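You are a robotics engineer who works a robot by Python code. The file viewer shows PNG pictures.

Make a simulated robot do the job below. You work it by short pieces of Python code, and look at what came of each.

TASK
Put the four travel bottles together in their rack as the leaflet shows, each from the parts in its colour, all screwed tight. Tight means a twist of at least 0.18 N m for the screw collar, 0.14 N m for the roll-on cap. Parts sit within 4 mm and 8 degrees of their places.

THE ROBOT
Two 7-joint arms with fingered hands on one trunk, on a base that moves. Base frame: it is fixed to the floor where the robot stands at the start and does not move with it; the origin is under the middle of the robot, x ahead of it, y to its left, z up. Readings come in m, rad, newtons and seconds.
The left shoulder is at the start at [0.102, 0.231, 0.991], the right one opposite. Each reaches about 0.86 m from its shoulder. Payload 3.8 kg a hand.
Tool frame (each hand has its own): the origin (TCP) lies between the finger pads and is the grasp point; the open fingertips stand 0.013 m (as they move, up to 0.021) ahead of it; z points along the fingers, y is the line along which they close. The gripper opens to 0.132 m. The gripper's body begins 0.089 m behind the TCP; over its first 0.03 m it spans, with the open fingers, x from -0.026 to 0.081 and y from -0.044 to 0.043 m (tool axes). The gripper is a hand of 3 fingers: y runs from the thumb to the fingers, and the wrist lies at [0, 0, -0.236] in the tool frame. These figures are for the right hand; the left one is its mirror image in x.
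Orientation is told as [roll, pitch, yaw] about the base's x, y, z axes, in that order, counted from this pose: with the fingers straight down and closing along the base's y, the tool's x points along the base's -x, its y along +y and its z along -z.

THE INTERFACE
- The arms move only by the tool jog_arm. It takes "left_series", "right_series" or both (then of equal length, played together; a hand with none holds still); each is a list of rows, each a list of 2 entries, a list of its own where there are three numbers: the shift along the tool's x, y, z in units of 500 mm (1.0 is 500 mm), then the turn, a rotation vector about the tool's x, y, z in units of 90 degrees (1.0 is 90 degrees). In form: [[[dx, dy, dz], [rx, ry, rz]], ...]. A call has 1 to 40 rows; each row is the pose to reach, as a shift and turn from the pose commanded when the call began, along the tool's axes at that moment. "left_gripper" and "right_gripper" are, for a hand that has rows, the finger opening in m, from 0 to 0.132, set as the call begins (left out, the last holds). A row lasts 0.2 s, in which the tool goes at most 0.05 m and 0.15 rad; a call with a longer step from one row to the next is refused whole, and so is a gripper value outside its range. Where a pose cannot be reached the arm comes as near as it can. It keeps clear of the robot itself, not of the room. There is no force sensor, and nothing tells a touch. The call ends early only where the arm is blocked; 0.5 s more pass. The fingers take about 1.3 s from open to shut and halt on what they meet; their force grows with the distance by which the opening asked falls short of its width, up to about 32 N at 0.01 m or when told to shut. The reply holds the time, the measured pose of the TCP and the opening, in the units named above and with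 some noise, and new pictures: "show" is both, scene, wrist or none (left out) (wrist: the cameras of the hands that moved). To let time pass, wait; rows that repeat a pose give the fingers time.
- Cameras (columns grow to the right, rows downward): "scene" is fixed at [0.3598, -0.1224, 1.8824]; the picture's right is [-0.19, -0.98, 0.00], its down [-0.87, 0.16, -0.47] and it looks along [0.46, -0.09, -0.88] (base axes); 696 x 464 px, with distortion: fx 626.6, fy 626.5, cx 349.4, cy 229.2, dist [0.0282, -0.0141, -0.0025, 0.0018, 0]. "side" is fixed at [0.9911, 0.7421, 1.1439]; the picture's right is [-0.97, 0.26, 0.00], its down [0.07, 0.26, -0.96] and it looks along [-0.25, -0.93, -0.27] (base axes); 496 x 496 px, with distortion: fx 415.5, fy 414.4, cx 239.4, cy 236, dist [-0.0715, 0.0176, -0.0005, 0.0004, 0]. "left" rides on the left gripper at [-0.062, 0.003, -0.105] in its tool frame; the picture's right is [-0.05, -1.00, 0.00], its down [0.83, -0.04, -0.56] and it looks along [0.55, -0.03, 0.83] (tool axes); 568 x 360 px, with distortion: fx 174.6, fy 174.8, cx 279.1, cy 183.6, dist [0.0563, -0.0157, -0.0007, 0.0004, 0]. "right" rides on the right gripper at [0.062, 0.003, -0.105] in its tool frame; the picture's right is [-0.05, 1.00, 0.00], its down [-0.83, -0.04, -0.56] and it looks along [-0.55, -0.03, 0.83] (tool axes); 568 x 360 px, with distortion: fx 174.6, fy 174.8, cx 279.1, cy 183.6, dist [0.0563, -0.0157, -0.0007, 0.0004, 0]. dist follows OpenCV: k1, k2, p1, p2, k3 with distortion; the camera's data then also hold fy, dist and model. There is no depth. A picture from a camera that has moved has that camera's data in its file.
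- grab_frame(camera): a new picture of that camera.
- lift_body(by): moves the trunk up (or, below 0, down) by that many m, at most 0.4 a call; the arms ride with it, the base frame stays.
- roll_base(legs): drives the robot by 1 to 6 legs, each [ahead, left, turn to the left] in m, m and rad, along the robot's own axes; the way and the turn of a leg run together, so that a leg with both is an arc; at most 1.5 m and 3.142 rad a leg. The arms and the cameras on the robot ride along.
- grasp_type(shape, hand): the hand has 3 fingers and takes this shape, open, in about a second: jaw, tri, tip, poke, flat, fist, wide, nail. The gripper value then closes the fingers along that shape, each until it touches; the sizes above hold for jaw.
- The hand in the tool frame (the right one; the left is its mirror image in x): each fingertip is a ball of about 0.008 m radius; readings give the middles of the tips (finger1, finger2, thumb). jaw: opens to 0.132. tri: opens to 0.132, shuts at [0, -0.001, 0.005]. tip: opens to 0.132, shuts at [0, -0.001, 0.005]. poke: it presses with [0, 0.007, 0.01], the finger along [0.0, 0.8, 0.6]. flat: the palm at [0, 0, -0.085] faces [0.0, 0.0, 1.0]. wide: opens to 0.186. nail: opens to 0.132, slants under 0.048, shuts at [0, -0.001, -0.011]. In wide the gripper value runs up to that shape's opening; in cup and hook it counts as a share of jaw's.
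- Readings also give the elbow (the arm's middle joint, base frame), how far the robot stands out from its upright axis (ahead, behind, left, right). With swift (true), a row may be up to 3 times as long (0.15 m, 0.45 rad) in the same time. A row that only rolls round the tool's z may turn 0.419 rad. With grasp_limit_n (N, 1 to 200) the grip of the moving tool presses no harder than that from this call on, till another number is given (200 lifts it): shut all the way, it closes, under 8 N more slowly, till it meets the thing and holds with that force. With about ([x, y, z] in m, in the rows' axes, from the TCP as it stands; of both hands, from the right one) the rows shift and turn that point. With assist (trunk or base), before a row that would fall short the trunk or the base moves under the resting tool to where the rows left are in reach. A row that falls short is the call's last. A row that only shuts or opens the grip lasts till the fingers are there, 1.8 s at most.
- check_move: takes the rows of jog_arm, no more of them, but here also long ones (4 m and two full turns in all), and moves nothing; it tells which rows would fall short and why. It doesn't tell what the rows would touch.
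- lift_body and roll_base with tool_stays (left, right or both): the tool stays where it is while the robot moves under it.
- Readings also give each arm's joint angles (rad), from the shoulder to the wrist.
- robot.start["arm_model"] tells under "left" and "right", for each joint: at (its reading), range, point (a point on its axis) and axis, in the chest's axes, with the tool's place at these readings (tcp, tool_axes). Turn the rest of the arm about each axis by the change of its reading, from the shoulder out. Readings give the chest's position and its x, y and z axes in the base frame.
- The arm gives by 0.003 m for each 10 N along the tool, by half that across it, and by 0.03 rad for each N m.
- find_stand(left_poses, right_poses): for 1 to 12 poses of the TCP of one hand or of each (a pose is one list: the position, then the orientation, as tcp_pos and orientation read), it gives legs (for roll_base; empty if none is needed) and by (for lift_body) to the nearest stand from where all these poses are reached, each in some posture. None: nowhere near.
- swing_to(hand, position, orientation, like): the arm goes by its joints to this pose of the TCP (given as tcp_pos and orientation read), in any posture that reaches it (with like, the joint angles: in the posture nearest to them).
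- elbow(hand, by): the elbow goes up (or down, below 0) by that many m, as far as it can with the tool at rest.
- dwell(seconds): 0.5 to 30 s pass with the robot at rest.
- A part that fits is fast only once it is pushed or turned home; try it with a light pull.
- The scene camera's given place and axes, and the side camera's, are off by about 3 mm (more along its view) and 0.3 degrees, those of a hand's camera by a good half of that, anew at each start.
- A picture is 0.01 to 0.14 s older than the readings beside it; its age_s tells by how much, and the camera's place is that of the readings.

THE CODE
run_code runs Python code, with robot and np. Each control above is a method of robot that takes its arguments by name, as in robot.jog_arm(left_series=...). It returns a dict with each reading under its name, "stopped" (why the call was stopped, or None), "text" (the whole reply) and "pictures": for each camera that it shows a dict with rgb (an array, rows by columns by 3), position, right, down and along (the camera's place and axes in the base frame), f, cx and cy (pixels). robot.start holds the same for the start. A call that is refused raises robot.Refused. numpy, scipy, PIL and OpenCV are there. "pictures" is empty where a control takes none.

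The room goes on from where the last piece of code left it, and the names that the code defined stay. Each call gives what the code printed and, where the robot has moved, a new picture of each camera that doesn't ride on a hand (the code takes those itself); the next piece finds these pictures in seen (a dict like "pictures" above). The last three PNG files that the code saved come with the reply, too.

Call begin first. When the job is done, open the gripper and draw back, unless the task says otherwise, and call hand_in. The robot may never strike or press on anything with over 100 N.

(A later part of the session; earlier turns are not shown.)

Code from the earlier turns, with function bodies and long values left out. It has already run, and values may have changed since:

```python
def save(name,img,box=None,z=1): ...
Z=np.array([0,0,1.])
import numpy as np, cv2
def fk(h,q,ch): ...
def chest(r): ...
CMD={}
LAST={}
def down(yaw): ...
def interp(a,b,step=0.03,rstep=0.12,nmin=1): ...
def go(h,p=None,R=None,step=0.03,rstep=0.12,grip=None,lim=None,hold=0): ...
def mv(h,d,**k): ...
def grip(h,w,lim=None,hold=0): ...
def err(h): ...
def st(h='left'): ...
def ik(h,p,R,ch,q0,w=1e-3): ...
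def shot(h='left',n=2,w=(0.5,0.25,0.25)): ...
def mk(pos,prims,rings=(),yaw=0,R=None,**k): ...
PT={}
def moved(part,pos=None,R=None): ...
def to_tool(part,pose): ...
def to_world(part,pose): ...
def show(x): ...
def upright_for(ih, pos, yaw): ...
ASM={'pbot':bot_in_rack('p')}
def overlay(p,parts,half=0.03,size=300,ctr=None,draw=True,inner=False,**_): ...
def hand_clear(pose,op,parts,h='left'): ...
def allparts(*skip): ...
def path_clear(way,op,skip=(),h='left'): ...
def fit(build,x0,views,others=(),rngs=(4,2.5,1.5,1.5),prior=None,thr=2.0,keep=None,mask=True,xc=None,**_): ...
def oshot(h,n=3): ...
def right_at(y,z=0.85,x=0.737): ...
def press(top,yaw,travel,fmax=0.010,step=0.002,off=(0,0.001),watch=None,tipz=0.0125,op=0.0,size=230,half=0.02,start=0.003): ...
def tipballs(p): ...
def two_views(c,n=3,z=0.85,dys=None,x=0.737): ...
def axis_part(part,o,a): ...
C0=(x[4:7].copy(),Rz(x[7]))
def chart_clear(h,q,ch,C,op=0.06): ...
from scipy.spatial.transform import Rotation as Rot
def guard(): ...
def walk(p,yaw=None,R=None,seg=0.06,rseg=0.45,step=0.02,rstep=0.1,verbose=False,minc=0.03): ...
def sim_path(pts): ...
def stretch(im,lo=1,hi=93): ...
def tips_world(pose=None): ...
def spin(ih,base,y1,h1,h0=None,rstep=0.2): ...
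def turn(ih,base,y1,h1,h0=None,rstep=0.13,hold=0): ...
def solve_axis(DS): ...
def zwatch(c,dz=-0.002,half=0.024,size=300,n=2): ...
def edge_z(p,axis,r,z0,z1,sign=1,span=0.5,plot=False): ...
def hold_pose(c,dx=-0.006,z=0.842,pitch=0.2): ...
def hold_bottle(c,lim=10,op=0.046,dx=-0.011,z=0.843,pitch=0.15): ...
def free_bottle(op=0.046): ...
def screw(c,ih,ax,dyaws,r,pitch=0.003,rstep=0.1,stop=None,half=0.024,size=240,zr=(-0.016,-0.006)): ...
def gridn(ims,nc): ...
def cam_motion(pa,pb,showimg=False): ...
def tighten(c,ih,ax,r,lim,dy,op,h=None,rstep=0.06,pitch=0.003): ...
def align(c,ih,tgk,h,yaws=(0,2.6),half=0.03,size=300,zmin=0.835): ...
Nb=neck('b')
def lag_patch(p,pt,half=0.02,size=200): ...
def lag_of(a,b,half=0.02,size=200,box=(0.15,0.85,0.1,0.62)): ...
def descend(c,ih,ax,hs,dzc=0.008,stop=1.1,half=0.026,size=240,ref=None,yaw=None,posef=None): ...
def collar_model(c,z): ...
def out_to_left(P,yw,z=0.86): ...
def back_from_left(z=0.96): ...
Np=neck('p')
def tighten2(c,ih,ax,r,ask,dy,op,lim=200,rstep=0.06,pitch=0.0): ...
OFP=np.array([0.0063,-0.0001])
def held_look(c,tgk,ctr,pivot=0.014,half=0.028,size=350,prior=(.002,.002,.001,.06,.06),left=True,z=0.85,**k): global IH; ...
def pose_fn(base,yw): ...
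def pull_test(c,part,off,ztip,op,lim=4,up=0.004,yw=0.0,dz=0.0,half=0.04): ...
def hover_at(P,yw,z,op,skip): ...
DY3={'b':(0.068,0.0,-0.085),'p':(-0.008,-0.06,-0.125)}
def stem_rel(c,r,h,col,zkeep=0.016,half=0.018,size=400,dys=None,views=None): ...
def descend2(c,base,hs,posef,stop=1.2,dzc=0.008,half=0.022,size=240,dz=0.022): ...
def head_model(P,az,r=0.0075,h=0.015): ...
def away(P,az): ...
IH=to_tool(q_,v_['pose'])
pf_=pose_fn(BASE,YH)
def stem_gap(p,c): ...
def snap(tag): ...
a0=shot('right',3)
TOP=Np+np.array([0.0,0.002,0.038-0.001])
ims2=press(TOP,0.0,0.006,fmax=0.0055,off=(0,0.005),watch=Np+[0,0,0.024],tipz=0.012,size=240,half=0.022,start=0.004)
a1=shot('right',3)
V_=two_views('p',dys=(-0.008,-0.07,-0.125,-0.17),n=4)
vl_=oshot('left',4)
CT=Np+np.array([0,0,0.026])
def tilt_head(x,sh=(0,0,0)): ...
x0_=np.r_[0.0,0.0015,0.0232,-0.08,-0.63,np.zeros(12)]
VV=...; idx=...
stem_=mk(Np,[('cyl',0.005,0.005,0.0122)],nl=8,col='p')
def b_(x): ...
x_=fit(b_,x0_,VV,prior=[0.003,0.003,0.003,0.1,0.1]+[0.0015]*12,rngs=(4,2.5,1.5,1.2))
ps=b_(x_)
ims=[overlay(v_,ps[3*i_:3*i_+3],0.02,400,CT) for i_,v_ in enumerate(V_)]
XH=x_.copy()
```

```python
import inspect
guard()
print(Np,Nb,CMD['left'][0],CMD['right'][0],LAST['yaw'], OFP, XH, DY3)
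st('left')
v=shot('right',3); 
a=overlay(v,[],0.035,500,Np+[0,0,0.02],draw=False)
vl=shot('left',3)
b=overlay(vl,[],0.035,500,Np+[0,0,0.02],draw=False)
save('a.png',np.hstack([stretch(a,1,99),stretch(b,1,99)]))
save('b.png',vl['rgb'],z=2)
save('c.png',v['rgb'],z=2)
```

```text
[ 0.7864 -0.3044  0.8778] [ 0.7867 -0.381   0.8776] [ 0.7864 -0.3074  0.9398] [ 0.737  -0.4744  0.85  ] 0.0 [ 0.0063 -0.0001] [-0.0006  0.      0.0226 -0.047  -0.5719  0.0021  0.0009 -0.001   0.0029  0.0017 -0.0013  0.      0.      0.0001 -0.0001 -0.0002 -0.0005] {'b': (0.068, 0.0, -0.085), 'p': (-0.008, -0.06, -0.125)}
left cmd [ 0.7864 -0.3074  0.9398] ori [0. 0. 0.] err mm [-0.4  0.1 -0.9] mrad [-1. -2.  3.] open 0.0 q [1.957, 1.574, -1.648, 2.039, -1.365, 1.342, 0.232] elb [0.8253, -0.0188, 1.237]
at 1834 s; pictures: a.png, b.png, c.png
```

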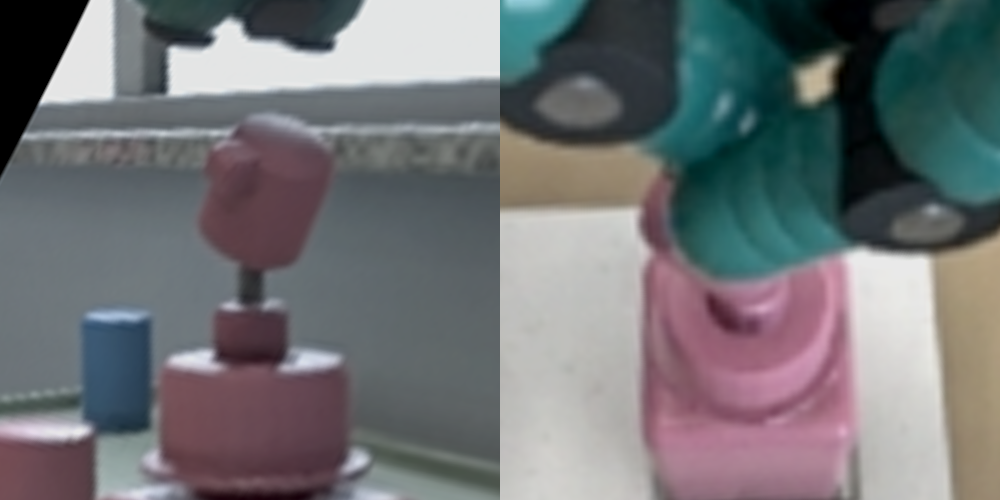

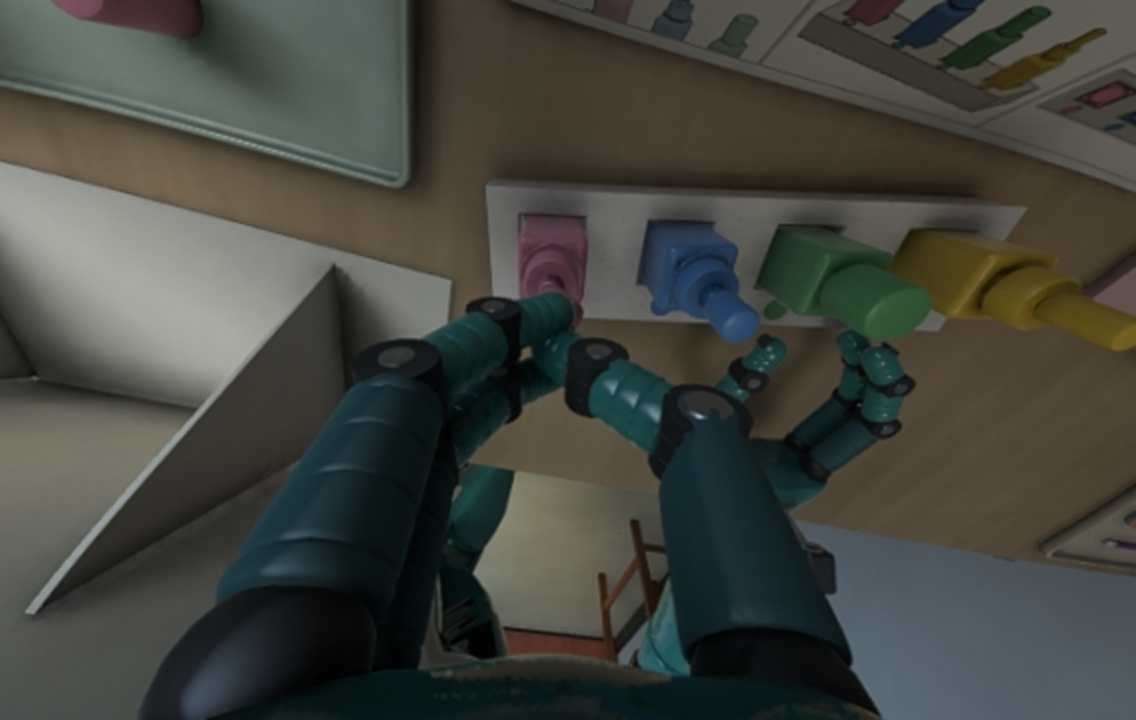

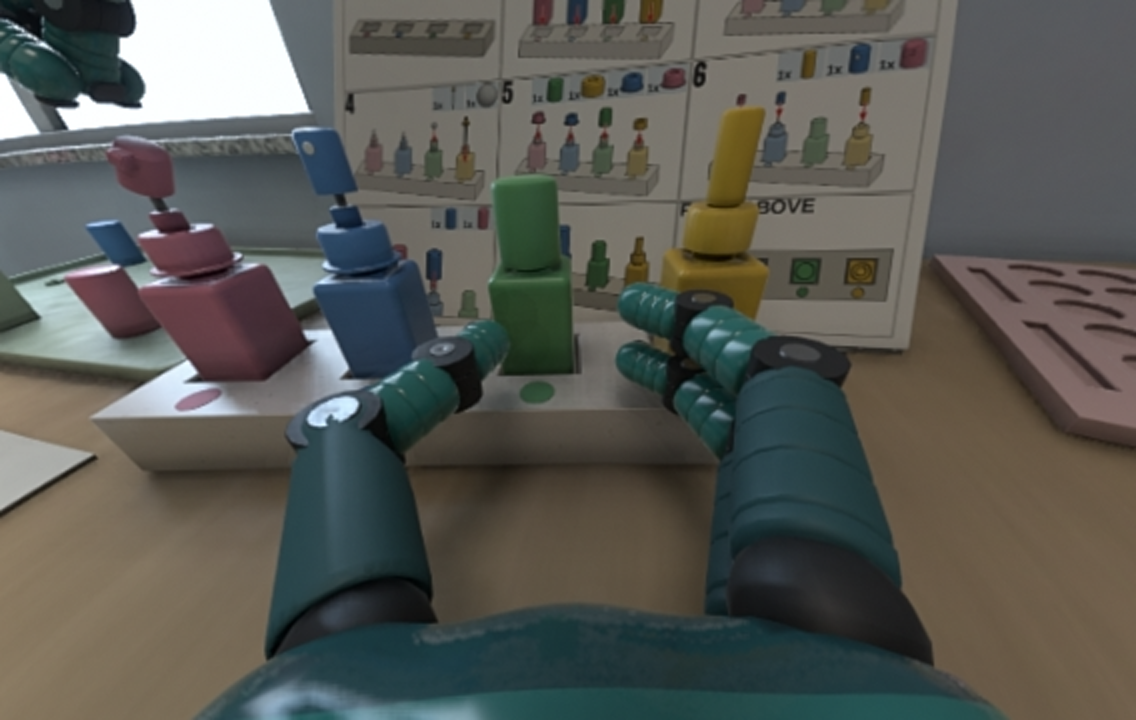

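```python
import types
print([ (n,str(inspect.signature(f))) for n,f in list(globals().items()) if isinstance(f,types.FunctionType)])
def rows_to(h,poses):
    p0,R0_=CMD[h]
    return [[(R0_.T@(p-p0)/0.5).tolist(),(Rot.from_matrix(R0_.T@R_).as_rotvec()/(np.pi/2)).tolist()] for p,R_ in poses]
aH=np.array([XH[3],XH[4],np.sqrt(1-XH[3]**2-XH[4]**2)])
def tiltR(a,frac=1.0):
    ax=np.cross(Z,a);s=np.linalg.norm(ax);return Rot.from_rotvec(ax/s*np.arcsin(s)*frac).as_matrix()
for yw in (-1.0,-0.45,0.15):
  for fr in (0.6,1.0):
    R_=tiltR(aH,fr)@down(yw);p_=Np+np.array(XH[:3])+aH*0.016
    r=robot.check_move(left_series=rows_to('left',[(p_,R_)]));print(yw,fr,r['text'][:400])
```

```text
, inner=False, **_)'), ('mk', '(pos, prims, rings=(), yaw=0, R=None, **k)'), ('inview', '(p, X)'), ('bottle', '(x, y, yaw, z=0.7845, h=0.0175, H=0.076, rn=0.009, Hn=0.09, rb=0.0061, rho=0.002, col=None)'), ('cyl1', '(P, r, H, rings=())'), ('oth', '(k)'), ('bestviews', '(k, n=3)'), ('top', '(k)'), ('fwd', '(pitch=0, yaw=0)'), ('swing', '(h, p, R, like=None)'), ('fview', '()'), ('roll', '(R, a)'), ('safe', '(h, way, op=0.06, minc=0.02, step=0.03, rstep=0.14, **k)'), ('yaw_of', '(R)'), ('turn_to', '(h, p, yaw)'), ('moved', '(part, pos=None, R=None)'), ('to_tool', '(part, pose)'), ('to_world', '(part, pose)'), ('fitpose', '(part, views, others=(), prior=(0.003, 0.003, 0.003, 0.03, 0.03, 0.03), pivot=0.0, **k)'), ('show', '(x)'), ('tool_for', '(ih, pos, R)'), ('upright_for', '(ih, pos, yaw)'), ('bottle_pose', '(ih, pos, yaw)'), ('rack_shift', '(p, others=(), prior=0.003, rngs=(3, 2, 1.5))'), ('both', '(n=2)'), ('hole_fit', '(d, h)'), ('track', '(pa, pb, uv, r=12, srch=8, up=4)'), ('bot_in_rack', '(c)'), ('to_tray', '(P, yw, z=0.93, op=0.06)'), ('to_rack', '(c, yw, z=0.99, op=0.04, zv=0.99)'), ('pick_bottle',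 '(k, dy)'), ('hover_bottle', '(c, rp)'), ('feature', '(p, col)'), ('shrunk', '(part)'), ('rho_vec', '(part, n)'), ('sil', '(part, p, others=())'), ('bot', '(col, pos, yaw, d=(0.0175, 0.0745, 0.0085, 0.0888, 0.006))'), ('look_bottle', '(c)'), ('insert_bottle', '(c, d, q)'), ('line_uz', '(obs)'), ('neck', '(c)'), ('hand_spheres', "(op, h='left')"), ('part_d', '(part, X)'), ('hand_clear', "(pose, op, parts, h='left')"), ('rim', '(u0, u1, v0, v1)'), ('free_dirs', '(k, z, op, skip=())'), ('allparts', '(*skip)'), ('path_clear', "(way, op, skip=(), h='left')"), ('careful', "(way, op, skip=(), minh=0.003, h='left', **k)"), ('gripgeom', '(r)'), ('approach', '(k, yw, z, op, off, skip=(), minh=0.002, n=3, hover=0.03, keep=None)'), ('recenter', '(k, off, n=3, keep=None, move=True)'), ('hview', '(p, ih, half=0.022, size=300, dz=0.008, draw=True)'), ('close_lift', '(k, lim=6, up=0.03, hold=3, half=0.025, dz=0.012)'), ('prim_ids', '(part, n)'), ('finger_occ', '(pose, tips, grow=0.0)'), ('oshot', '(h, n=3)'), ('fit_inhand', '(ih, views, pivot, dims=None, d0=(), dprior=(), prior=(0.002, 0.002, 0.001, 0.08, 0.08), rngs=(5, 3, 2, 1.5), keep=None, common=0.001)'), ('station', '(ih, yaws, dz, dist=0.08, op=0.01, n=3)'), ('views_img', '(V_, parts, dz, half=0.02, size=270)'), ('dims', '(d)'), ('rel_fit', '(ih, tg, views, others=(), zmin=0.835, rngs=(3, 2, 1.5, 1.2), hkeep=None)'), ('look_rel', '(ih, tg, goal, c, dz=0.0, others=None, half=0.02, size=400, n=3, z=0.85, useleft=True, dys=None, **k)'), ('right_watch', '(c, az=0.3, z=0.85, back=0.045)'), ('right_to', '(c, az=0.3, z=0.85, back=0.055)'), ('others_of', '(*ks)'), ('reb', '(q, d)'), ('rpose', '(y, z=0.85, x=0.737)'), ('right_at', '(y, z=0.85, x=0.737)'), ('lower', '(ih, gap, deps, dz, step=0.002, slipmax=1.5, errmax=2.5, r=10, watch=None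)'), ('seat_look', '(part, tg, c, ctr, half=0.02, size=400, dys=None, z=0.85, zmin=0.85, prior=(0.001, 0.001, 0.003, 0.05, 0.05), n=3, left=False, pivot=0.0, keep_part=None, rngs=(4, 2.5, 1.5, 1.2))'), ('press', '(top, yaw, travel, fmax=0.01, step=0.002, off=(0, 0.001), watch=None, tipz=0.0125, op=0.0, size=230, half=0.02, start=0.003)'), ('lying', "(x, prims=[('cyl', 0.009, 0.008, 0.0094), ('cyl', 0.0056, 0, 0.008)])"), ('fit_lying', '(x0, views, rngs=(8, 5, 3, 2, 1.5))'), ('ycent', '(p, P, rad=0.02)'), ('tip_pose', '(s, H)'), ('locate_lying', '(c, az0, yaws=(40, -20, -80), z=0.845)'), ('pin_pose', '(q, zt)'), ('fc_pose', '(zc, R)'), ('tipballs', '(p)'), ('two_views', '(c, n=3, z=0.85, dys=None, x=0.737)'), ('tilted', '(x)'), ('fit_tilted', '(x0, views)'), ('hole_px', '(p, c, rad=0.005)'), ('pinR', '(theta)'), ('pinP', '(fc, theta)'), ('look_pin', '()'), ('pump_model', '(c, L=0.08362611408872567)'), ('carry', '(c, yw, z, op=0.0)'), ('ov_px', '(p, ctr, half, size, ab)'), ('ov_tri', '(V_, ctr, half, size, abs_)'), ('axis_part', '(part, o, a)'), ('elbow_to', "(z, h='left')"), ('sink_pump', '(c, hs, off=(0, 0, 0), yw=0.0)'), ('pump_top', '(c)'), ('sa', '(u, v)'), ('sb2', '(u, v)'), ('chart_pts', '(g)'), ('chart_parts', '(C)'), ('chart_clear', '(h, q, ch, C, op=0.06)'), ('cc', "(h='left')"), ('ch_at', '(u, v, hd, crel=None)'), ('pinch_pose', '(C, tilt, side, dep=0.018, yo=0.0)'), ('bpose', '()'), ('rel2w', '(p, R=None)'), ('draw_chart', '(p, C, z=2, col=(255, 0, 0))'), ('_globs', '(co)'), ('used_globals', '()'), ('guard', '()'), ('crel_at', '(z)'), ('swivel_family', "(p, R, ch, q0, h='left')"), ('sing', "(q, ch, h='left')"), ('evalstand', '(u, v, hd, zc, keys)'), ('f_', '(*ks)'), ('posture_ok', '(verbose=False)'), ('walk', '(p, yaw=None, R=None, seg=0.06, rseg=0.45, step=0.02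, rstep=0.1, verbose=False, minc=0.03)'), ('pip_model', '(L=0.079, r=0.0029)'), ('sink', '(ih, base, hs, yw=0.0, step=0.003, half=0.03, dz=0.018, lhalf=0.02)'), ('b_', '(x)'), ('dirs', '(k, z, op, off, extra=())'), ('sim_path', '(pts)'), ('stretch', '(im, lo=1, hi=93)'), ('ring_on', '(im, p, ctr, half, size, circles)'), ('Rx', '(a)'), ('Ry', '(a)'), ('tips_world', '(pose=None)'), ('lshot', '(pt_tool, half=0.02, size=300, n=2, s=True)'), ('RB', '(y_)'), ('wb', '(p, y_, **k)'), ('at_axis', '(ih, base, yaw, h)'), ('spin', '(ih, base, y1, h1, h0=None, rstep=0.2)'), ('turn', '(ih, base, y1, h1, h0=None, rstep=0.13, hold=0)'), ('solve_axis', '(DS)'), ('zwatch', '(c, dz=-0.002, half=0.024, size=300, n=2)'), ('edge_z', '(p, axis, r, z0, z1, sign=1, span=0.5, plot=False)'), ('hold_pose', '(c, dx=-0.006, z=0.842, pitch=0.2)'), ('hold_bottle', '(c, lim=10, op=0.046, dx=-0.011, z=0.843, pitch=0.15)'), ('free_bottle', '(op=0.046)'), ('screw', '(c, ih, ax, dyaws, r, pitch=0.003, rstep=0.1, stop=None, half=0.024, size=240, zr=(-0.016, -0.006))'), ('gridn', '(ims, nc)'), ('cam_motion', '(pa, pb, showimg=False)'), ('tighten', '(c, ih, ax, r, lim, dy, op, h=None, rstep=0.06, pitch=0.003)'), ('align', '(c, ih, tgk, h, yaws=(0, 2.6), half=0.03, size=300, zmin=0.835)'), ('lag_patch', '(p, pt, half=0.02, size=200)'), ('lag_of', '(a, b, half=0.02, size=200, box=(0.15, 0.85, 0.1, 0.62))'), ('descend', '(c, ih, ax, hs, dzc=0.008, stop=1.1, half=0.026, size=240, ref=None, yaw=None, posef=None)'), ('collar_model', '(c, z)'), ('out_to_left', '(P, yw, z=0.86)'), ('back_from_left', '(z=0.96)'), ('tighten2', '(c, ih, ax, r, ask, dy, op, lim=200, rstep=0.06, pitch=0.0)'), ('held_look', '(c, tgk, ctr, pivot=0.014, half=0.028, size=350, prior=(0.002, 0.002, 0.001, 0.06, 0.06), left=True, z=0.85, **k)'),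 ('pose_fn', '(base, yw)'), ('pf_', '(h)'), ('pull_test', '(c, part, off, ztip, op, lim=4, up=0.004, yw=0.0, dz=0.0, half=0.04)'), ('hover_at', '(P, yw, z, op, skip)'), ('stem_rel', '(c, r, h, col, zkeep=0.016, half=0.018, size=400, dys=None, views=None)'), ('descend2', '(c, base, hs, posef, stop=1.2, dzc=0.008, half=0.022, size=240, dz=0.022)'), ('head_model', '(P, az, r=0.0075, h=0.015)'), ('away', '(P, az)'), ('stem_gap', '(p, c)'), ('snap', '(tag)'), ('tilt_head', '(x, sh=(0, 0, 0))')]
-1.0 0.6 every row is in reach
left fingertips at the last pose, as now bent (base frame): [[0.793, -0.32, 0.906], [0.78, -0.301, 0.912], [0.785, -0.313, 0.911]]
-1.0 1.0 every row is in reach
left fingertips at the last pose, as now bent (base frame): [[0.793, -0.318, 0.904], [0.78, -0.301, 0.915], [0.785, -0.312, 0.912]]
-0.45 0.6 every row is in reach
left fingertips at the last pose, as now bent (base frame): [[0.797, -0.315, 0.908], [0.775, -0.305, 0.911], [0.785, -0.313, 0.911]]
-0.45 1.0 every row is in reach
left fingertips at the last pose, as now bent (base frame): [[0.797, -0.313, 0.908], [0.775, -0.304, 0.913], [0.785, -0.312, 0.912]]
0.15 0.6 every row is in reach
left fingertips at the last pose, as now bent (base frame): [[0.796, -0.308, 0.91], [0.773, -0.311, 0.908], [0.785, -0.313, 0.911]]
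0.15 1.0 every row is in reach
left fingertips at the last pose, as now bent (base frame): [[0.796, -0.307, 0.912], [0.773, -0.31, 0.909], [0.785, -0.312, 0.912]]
at 1836 s; pictures: scene, side
```

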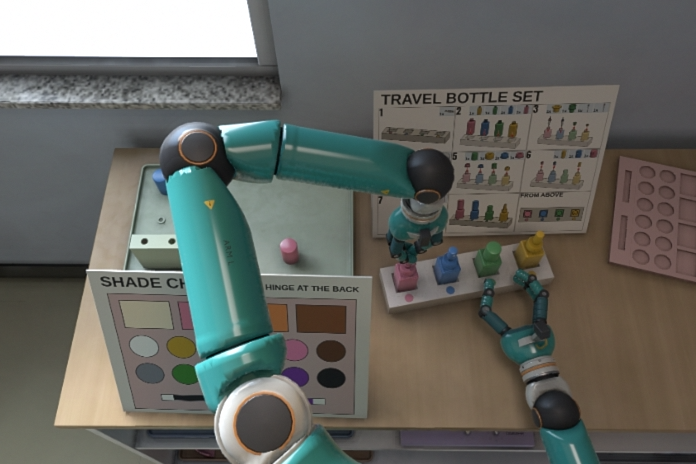

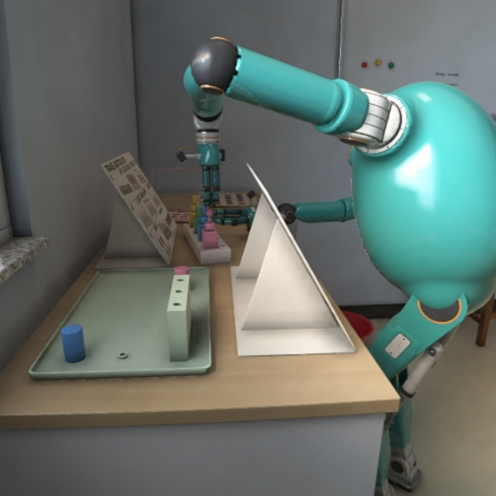

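```python
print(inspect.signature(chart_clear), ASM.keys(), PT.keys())
YW=-0.45
RT=tiltR(aH,1.0)@down(YW)
BH=Np+np.array(XH[:3])
def tp(s,back=0.0,R_=None,B=None,a=None):
    R_=RT if R_ is None else R_;B=BH if B is None else B;a=aH if a is None else a
    return B+a*(s+0.0047+back)-R_@np.r_[OFP,0],R_
for op in (0.02,0.03,0.04):
  for back in (0,0.015,0.03):
    print(op,back,hand_clear(tp(0.011,back),op,allparts('phead'),'left'), tp(0.011,back)[0].round(4))
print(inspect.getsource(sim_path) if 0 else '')
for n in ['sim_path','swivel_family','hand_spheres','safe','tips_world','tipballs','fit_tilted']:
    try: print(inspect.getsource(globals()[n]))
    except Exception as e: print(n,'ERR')
print(IH['pos'],IH['R'][:,2],IH['prims'])
```

```text
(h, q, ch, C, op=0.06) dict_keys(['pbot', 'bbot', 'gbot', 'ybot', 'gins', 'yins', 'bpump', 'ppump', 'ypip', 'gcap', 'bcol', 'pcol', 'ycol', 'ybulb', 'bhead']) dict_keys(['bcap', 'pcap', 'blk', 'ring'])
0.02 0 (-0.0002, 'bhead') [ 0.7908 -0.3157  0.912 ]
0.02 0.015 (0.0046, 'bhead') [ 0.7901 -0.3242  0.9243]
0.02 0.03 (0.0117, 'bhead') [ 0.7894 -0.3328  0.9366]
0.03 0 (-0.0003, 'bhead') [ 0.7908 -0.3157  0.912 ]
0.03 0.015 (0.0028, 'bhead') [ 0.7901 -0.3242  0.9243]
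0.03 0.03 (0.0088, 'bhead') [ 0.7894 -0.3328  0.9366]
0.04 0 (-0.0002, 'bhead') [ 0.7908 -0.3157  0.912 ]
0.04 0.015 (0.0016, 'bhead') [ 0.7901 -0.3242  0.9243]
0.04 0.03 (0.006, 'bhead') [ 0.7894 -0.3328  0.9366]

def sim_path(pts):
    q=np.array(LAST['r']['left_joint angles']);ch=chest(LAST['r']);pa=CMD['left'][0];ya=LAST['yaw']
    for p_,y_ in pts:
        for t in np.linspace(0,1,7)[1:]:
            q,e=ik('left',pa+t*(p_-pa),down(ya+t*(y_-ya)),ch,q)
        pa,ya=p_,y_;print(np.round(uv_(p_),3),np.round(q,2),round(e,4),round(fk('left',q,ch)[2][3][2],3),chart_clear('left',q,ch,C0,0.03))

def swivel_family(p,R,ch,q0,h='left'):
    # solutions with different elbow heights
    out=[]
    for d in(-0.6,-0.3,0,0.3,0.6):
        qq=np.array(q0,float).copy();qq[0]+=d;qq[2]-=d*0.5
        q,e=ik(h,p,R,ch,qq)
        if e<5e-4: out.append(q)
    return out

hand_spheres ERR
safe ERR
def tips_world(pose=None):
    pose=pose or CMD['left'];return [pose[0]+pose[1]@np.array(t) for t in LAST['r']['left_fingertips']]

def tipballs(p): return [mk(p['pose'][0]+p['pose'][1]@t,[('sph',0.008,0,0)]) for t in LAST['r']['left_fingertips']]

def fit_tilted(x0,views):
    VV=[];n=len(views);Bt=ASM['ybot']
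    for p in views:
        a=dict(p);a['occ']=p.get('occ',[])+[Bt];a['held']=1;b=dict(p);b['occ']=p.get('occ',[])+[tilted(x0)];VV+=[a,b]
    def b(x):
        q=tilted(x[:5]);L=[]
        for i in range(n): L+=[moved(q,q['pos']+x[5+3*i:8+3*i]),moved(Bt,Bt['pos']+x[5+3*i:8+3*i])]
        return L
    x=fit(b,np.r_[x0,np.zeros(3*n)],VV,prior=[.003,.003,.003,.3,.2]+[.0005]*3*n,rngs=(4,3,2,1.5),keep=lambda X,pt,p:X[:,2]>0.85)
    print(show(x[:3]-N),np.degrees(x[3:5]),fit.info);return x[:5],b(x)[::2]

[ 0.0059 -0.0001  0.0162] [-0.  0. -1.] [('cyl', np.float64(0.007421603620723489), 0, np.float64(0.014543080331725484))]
at 1836 s; pictures: none, as the robot has not moved
```

```python
q0=np.array(LAST['r']['left_joint angles']);ch_=chest(LAST['r'])
for yw in (-0.8,-0.9,-1.0):
  for fr in (0.8,1.0):
    R_=tiltR(aH,fr)@down(yw);ps=tp(0.011,0,R_)
    q=q0.copy()
    for pz in interp(CMD['left'],ps,0.01,0.1): q,e=ik('left',pz[0],pz[1],ch_,q)
    print(yw,fr,[hand_clear(tp(0.011,b,R_),0.03,allparts('phead'),'left') for b in(0,0.015)],q.round(2),round(e,4),fk('left',q,ch_)[2][3].round(3),chart_clear('left',q,ch_,C0,0.03))
```

```text
-0.8 0.8 [(0.0138, 'ppump'), (0.0181, 'bhead')] [ 1.92  1.17 -1.71  1.66 -1.29  1.73 -0.57] 0.0 [ 0.819 -0.146  1.21 ] (0.094, 'upper')
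-0.8 1.0 [(0.0122, 'pcol'), (0.0159, 'bhead')] [ 1.91  1.08 -1.73  1.56 -1.27  1.82 -0.59] 0.0 [ 0.811 -0.171  1.202] (0.089, 'upper')
-0.9 0.8 [(0.0138, 'ppump'), (0.0216, 'bhead')] [ 1.91  1.17 -1.7   1.66 -1.3   1.73 -0.67] 0.0 [ 0.819 -0.146  1.209] (0.093, 'upper')
-0.9 1.0 [(0.0128, 'pcol'), (0.0198, 'bhead')] [ 1.91  1.08 -1.73  1.56 -1.28  1.82 -0.68] 0.0 [ 0.811 -0.172  1.201] (0.088, 'upper')
-1.0 0.8 [(0.0139, 'ppump'), (0.0224, 'ppump')] [ 1.91  1.17 -1.7   1.66 -1.3   1.73 -0.77] 0.0 [ 0.819 -0.146  1.209] (0.093, 'upper')
-1.0 1.0 [(0.0134, 'pcol'), (0.0237, 'bhead')] [ 1.9   1.08 -1.72  1.56 -1.28  1.83 -0.78] 0.0 [ 0.811 -0.172  1.2  ] (0.088, 'upper')
at 1836 s; pictures: none, as the robot has not moved
```

```python
guard()
YW=-0.9;RT=tiltR(aH,0.92)@down(YW)
mv('left',[0,0,0.012],step=0.01)
grip('left',0.032,lim=200,hold=1)
ps=tp(0.011,0.028,RT)
print(ps[0]-Np, path_clear([ps],0.032))
walk(ps[0],R=ps[1],rseg=0.3,rstep=0.08,step=0.01);LAST['yaw']=YW
st('left')
VL=oshot('left',3)
V3=two_views('p',dys=(-0.125,-0.06,-0.008))
TH=tilt_head(XH)
ims=[overlay(p,[TH],0.03,330,Np+[0,-0.005,0.03]) for p in V3+[VL]]
ims2=[stretch(overlay(p,[],0.03,330,Np+[0,-0.005,0.03],draw=0),1,99) for p in V3+[VL]]
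save('a.png',np.vstack([np.hstack(ims),np.hstack(ims2)]))
print([p['pose'][0] for p in V3])
```

```text
[ 0.0014 -0.0292  0.056 ] (0.0212, 'bhead')
  q [ 1.96  1.08 -1.72  1.53 -1.25  1.83 -0.7 ] elb z 1.214 (0.099, 'upper')
left cmd [ 0.7878 -0.3336  0.9338] ori [ 0.407  0.4   -0.817] err mm [0.  0.1 1.5] mrad [ 3. -1.  2.] open 0.0317 q [1.957, 1.077, -1.721, 1.532, -1.25, 1.829, -0.7] elb [0.8069, -0.1718, 1.2137]
[array([ 0.7367, -0.4283,  0.8499]), array([ 0.7372, -0.3635,  0.8497]), array([ 0.7375, -0.3119,  0.8498])]
at 1848 s; pictures: scene, side, a.png
```

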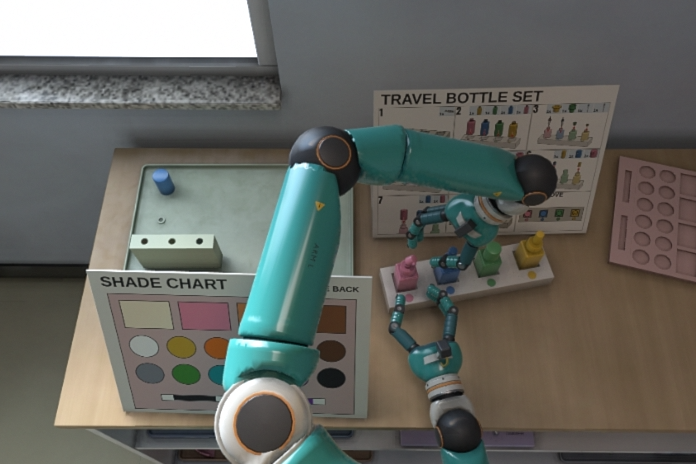

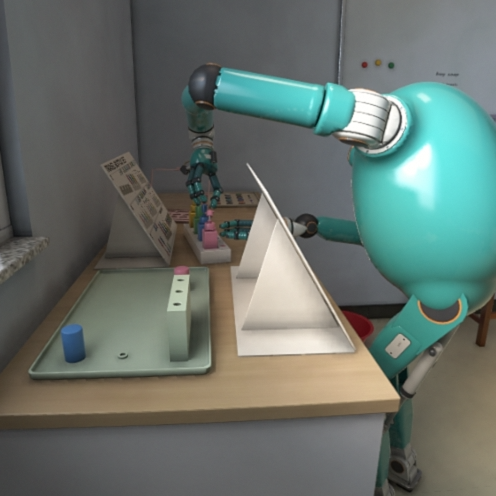

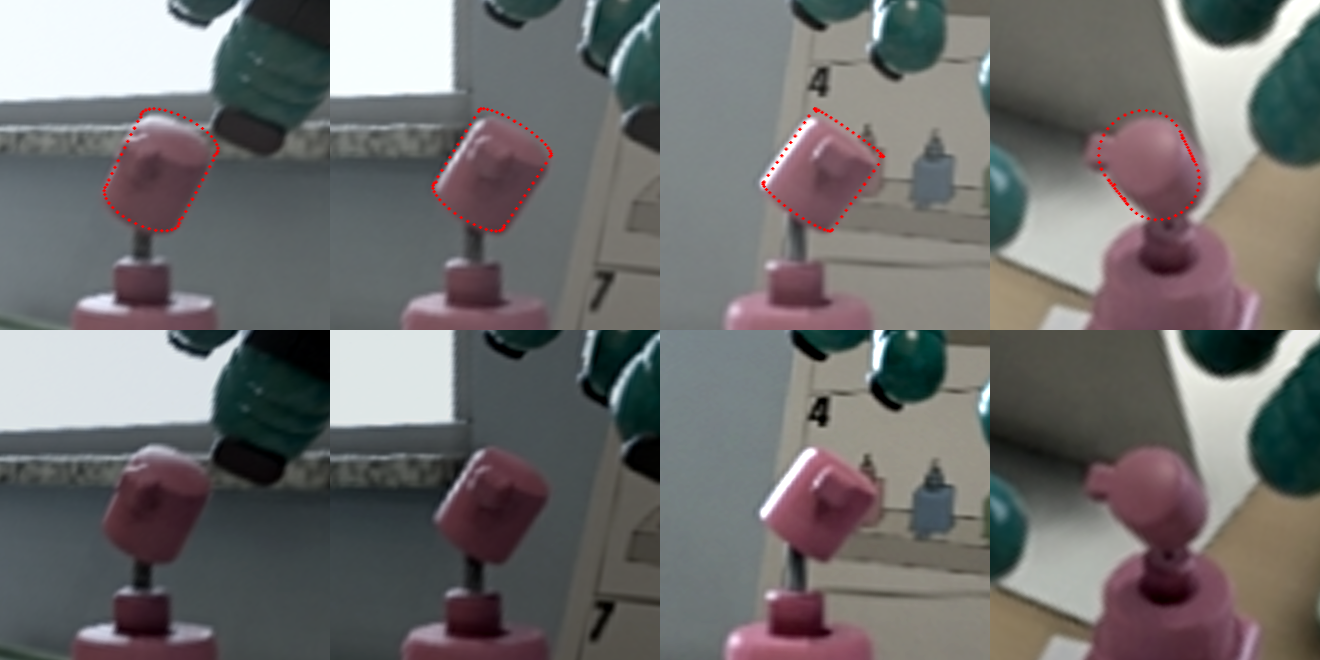

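```python
guard()
BH=Np+np.array(XH[:3])+[0,0.0006,0]
ims=[]
for b in (0.014,0.0):
    go('left',*tp(0.0105,b),step=0.004,hold=1)
    a=shot('right',2);l=shot('left',2)
    print(err('left')[0].round(1),[( (t-Np)*1000).round(1) for t in tips_world()])
    TH=tilt_head(XH,(0,0.0006,0))
    ims+=[overlay(a,[TH]+tipballs(l),0.035,440,Np+[0,-0.005,0.03]),overlay(l,[TH]+tipballs(l),0.035,440,Np+[0,-0.005,0.03])]
save('a.png',np.vstack([np.hstack(ims[:2]),np.hstack(ims[2:])]))
```

```text
[-0.6  0.  -0.9] [array([ 27.9, -12.9,  44. ]), array([13.9,  3. , 54.1]), array([-17.7, -30.3,  31.1])]
[-0.3  0.2 -0.8] [array([28.6, -4.9, 32.6]), array([14.5, 11. , 42.7]), array([-17.1, -22.3,  19.6])]
at 1850 s; pictures: scene, side, a.png
```

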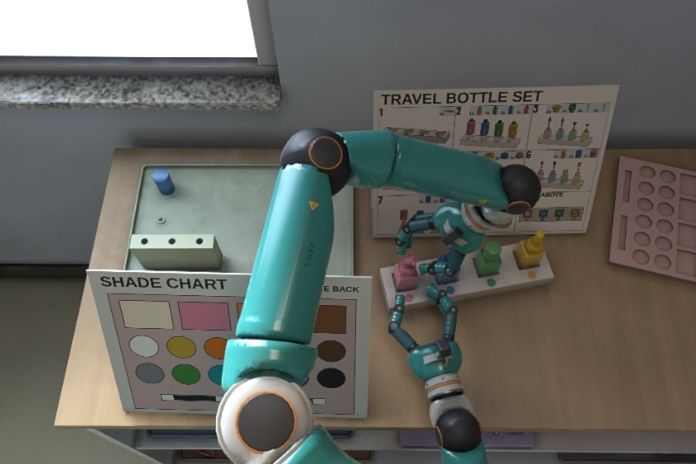

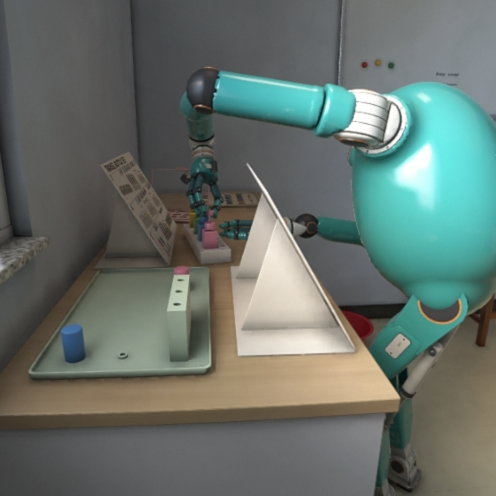

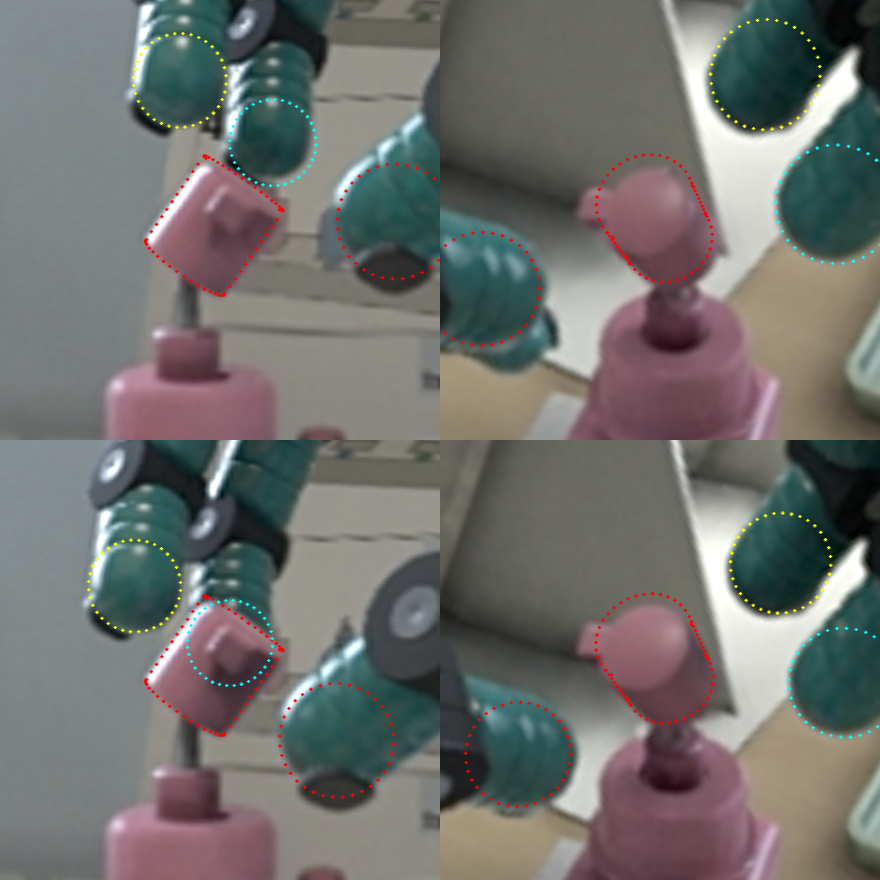

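```python
guard()
ims=[]
for w in (0.021,0.0165):
    grip('left',w,lim=3,hold=2)
    a=shot('right',2);l=shot('left',2)
    T=tips_world();d=[np.linalg.norm(np.cross(t-BH,aH))*1000-15.6 for t in T];s_=[(t-BH)@aH*1000 for t in T]
    print(LAST['r']['left_opening'],np.round(d,1),np.round(s_,1))
    ims+=[overlay(a,[TH]+tipballs(l),0.03,440,Np+[0,-0.005,0.03]),overlay(l,[TH]+tipballs(l),0.03,440,Np+[0,-0.005,0.03])]
save('a.png',np.vstack([np.hstack(ims[:2]),np.hstack(ims[2:])]))
```

```text
0.0203 [11.1  3.3  4.5] [ 9.2  8.5 12. ]
0.0166 [9.5 1.5 3.7] [10.7  9.1 11.8]
at 1853 s; pictures: scene, side, a.png
```

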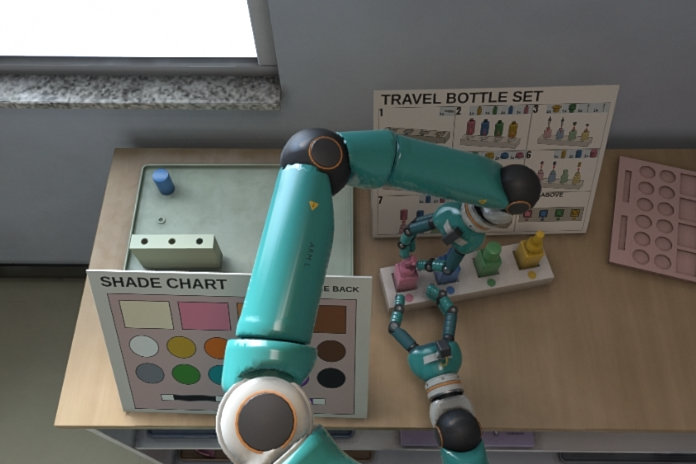

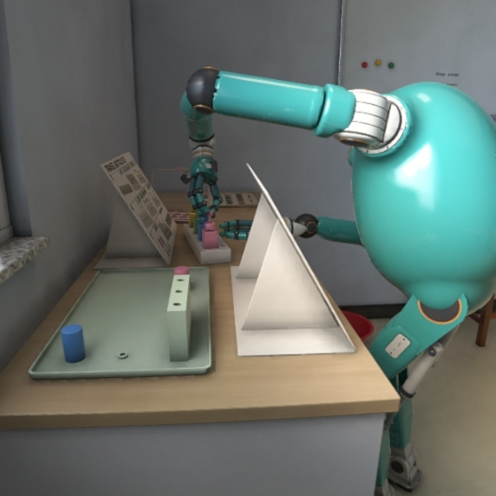

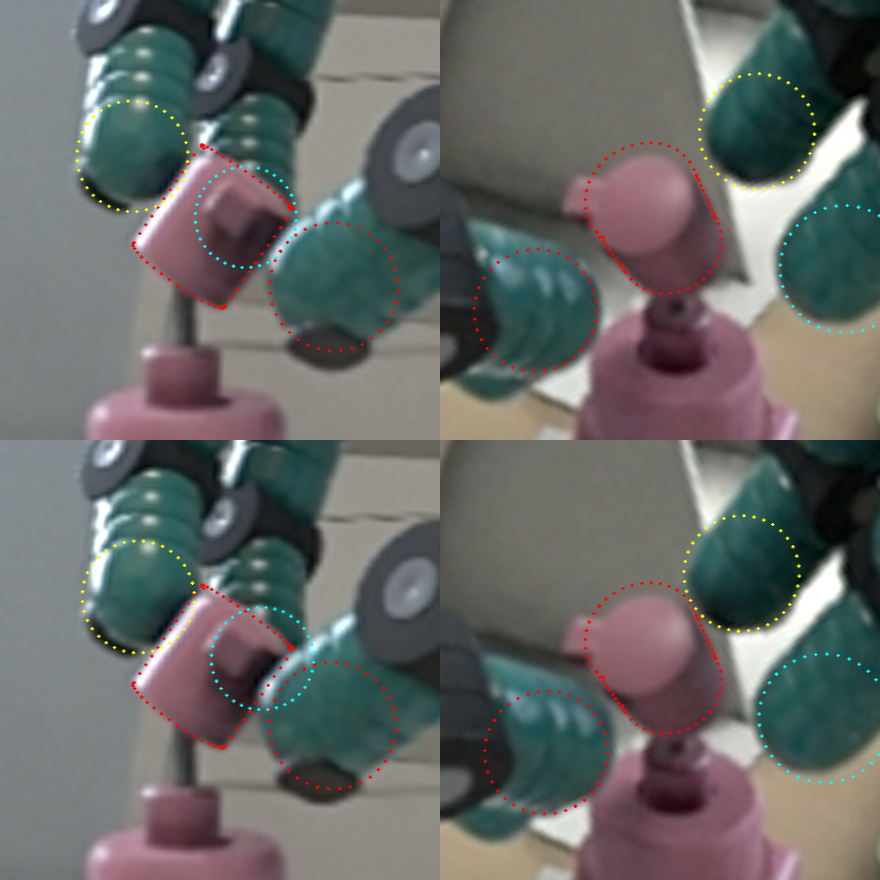

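```python
guard()
grip('left',0.0,lim=3,hold=5)
a=shot('right',2);l=shot('left',2)
print(LAST['r']['left_opening'],LAST['r']['left_fingertips'],err('left'))
ims=[overlay(a,[TH],0.03,440,Np+[0,-0.005,0.03]),overlay(l,[TH],0.03,440,Np+[0,-0.005,0.03])]
save('a.png',np.hstack(ims))
```

```text
0.0078 [[-0.0119, 0.0054, 0.0038], [0.0114, 0.0153, 0.0057], [-0.0003, -0.0119, 0.004]] (array([-0.3142,  0.0962, -0.8271]), array([ 5.1243, -0.5215,  0.8638]))
at 1854 s; pictures: scene, side, a.png
```

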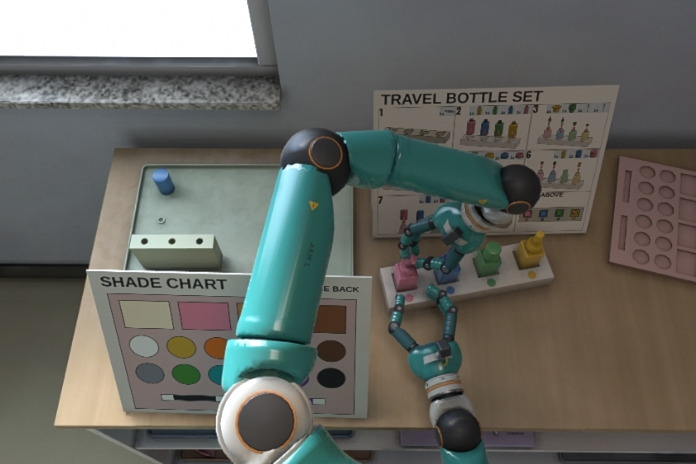

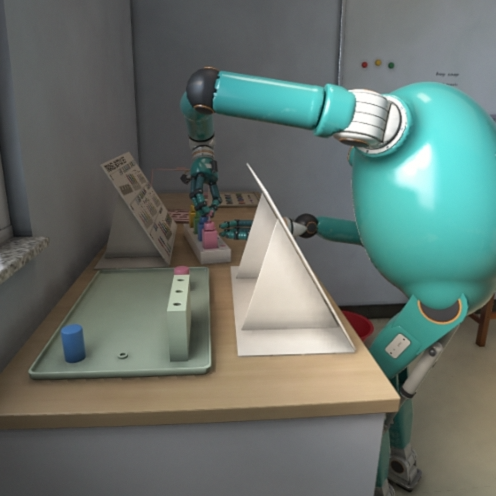

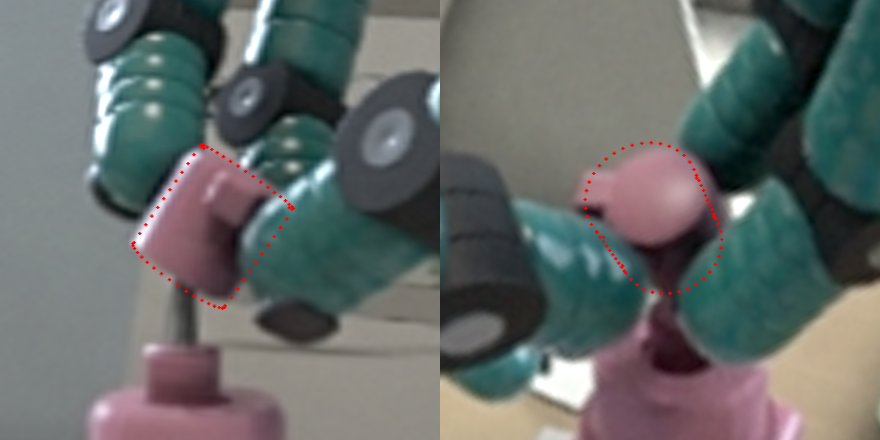

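```python
guard()
P0,RR0=CMD['left'];piv=Np+[0,0.001,0.0235]
axr=np.cross(aH,Z);axr/=np.linalg.norm(axr)
def about(th,sh=np.zeros(3)):
    Q=Rot.from_rotvec(axr*th).as_matrix();return piv+Q@(P0-piv)+sh,Q@RR0
ims=[]
dlift=(aH+2*Z)/np.linalg.norm(aH+2*Z)
for th,li in ((0.09,0),(0.18,0.0005),(0.2,0.003),(0.22,0.008)):
    go('left',*about(th,dlift*li),step=0.002,rstep=0.04,hold=1)
    a=shot('right',2);ims.append(overlay(a,[],0.03,330,Np+[0,-0.005,0.03],draw=0))
    print(LAST['r']['left_opening'],LAST['r']['left_fingertips'],err('left')[0].round(1))
save('a.png',np.hstack(ims))
```

```text
0.008 [[-0.0119, 0.0054, 0.0038], [0.0122, 0.0144, 0.0049], [-0.0006, -0.0128, 0.0038]] [-1.3 -0.4  1.2]
0.008 [[-0.0119, 0.0054, 0.0038], [0.0122, 0.0144, 0.0049], [-0.0006, -0.0128, 0.0038]] [-0.4  0.5  0.2]
0.008 [[-0.0119, 0.0054, 0.0038], [0.0122, 0.0144, 0.0049], [-0.0006, -0.0128, 0.0038]] [-0.8  1.1 -0.3]
0.008 [[-0.0119, 0.0054, 0.0038], [0.0122, 0.0144, 0.0049], [-0.0006, -0.0128, 0.0038]] [-1.  -0.4  0.7]
at 1858 s; pictures: scene, side, a.png
```

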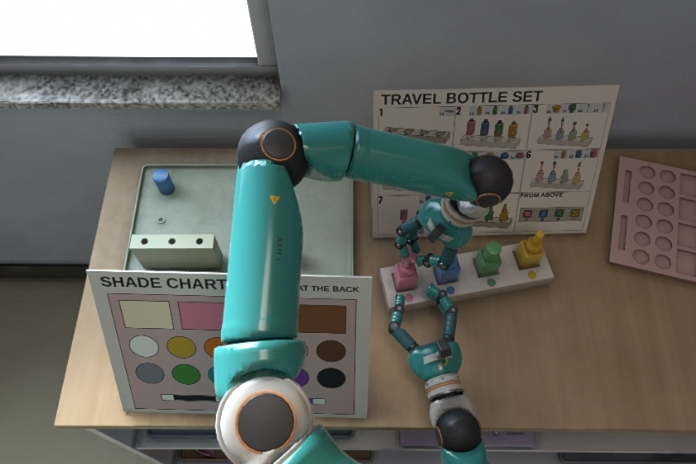

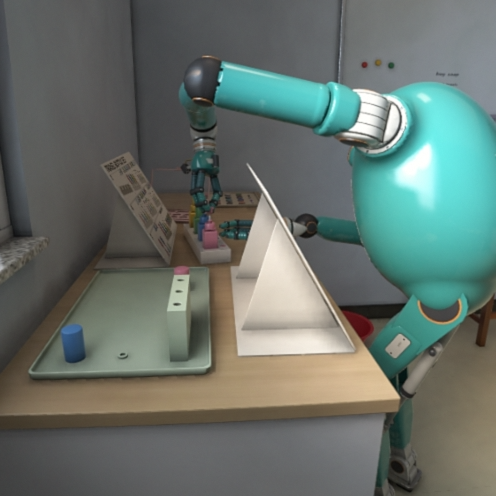

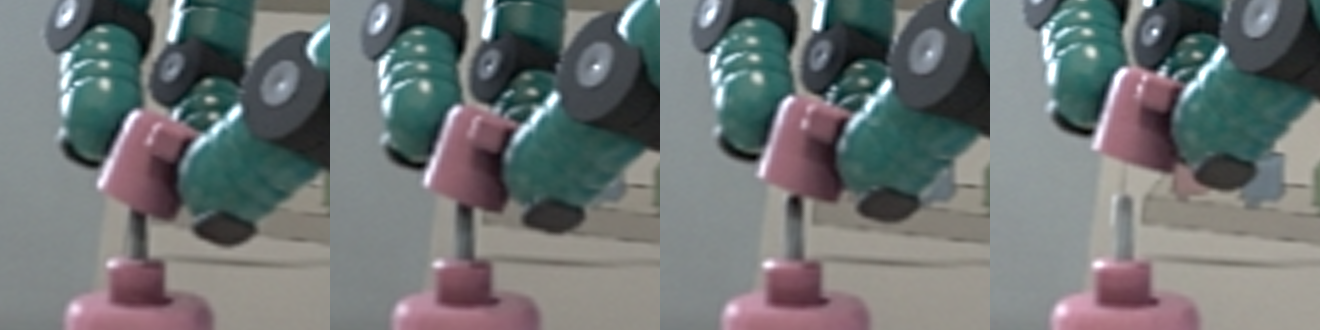

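```python
guard()
IH0=to_tool(tilt_head(XH,(0,0.0006,0.0005)),(P0,RR0))
print(IH0['pos'],IH0['R'][:,2])
mv('left',[0,0,0.006],step=0.004)
IH=IH0
ps=upright_for(IH,Np+[0,0.001,0.06],YW)
walk(ps[0],R=ps[1],rseg=0.3,rstep=0.06,step=0.008);LAST['yaw']=YW
st('left')
a=shot('right',3);l=shot('left',3)
wp=to_world(IH,CMD['left'])
ims=[overlay(a,[wp],0.02,440,wp['pos']+[0,0,0.006]),overlay(l,[wp],0.02,440,wp['pos']+[0,0,0.006])]
ims2=[stretch(overlay(a,[],0.02,440,wp['pos']+[0,0,0.006],draw=0),1,99),stretch(overlay(l,[],0.02,440,wp['pos']+[0,0,0.006],draw=0),1,99)]
save('a.png',np.vstack([np.hstack(ims),np.hstack(ims2)]))
print(a['position'] if 'position' in a else a.keys())
```

```text
[0.007  0.0006 0.0148] [-0.0357 -0.0334 -0.9988]
  q [ 1.91  1.62 -1.55  2.05 -1.35  1.35 -0.7 ] elb z 1.236 (0.068, 'hand')
left cmd [ 0.7903 -0.3086  0.9528] ori [-0.033 -0.036 -0.899] err mm [-0.3  1.8 -0.2] mrad [ 3.  2. -3.] open 0.008 q [1.911, 1.616, -1.553, 2.046, -1.354, 1.353, -0.695] elb [0.8249, -0.0032, 1.2361]
[ 0.629  -0.3189  0.9131]
at 1861 s; pictures: scene, side, a.png
```

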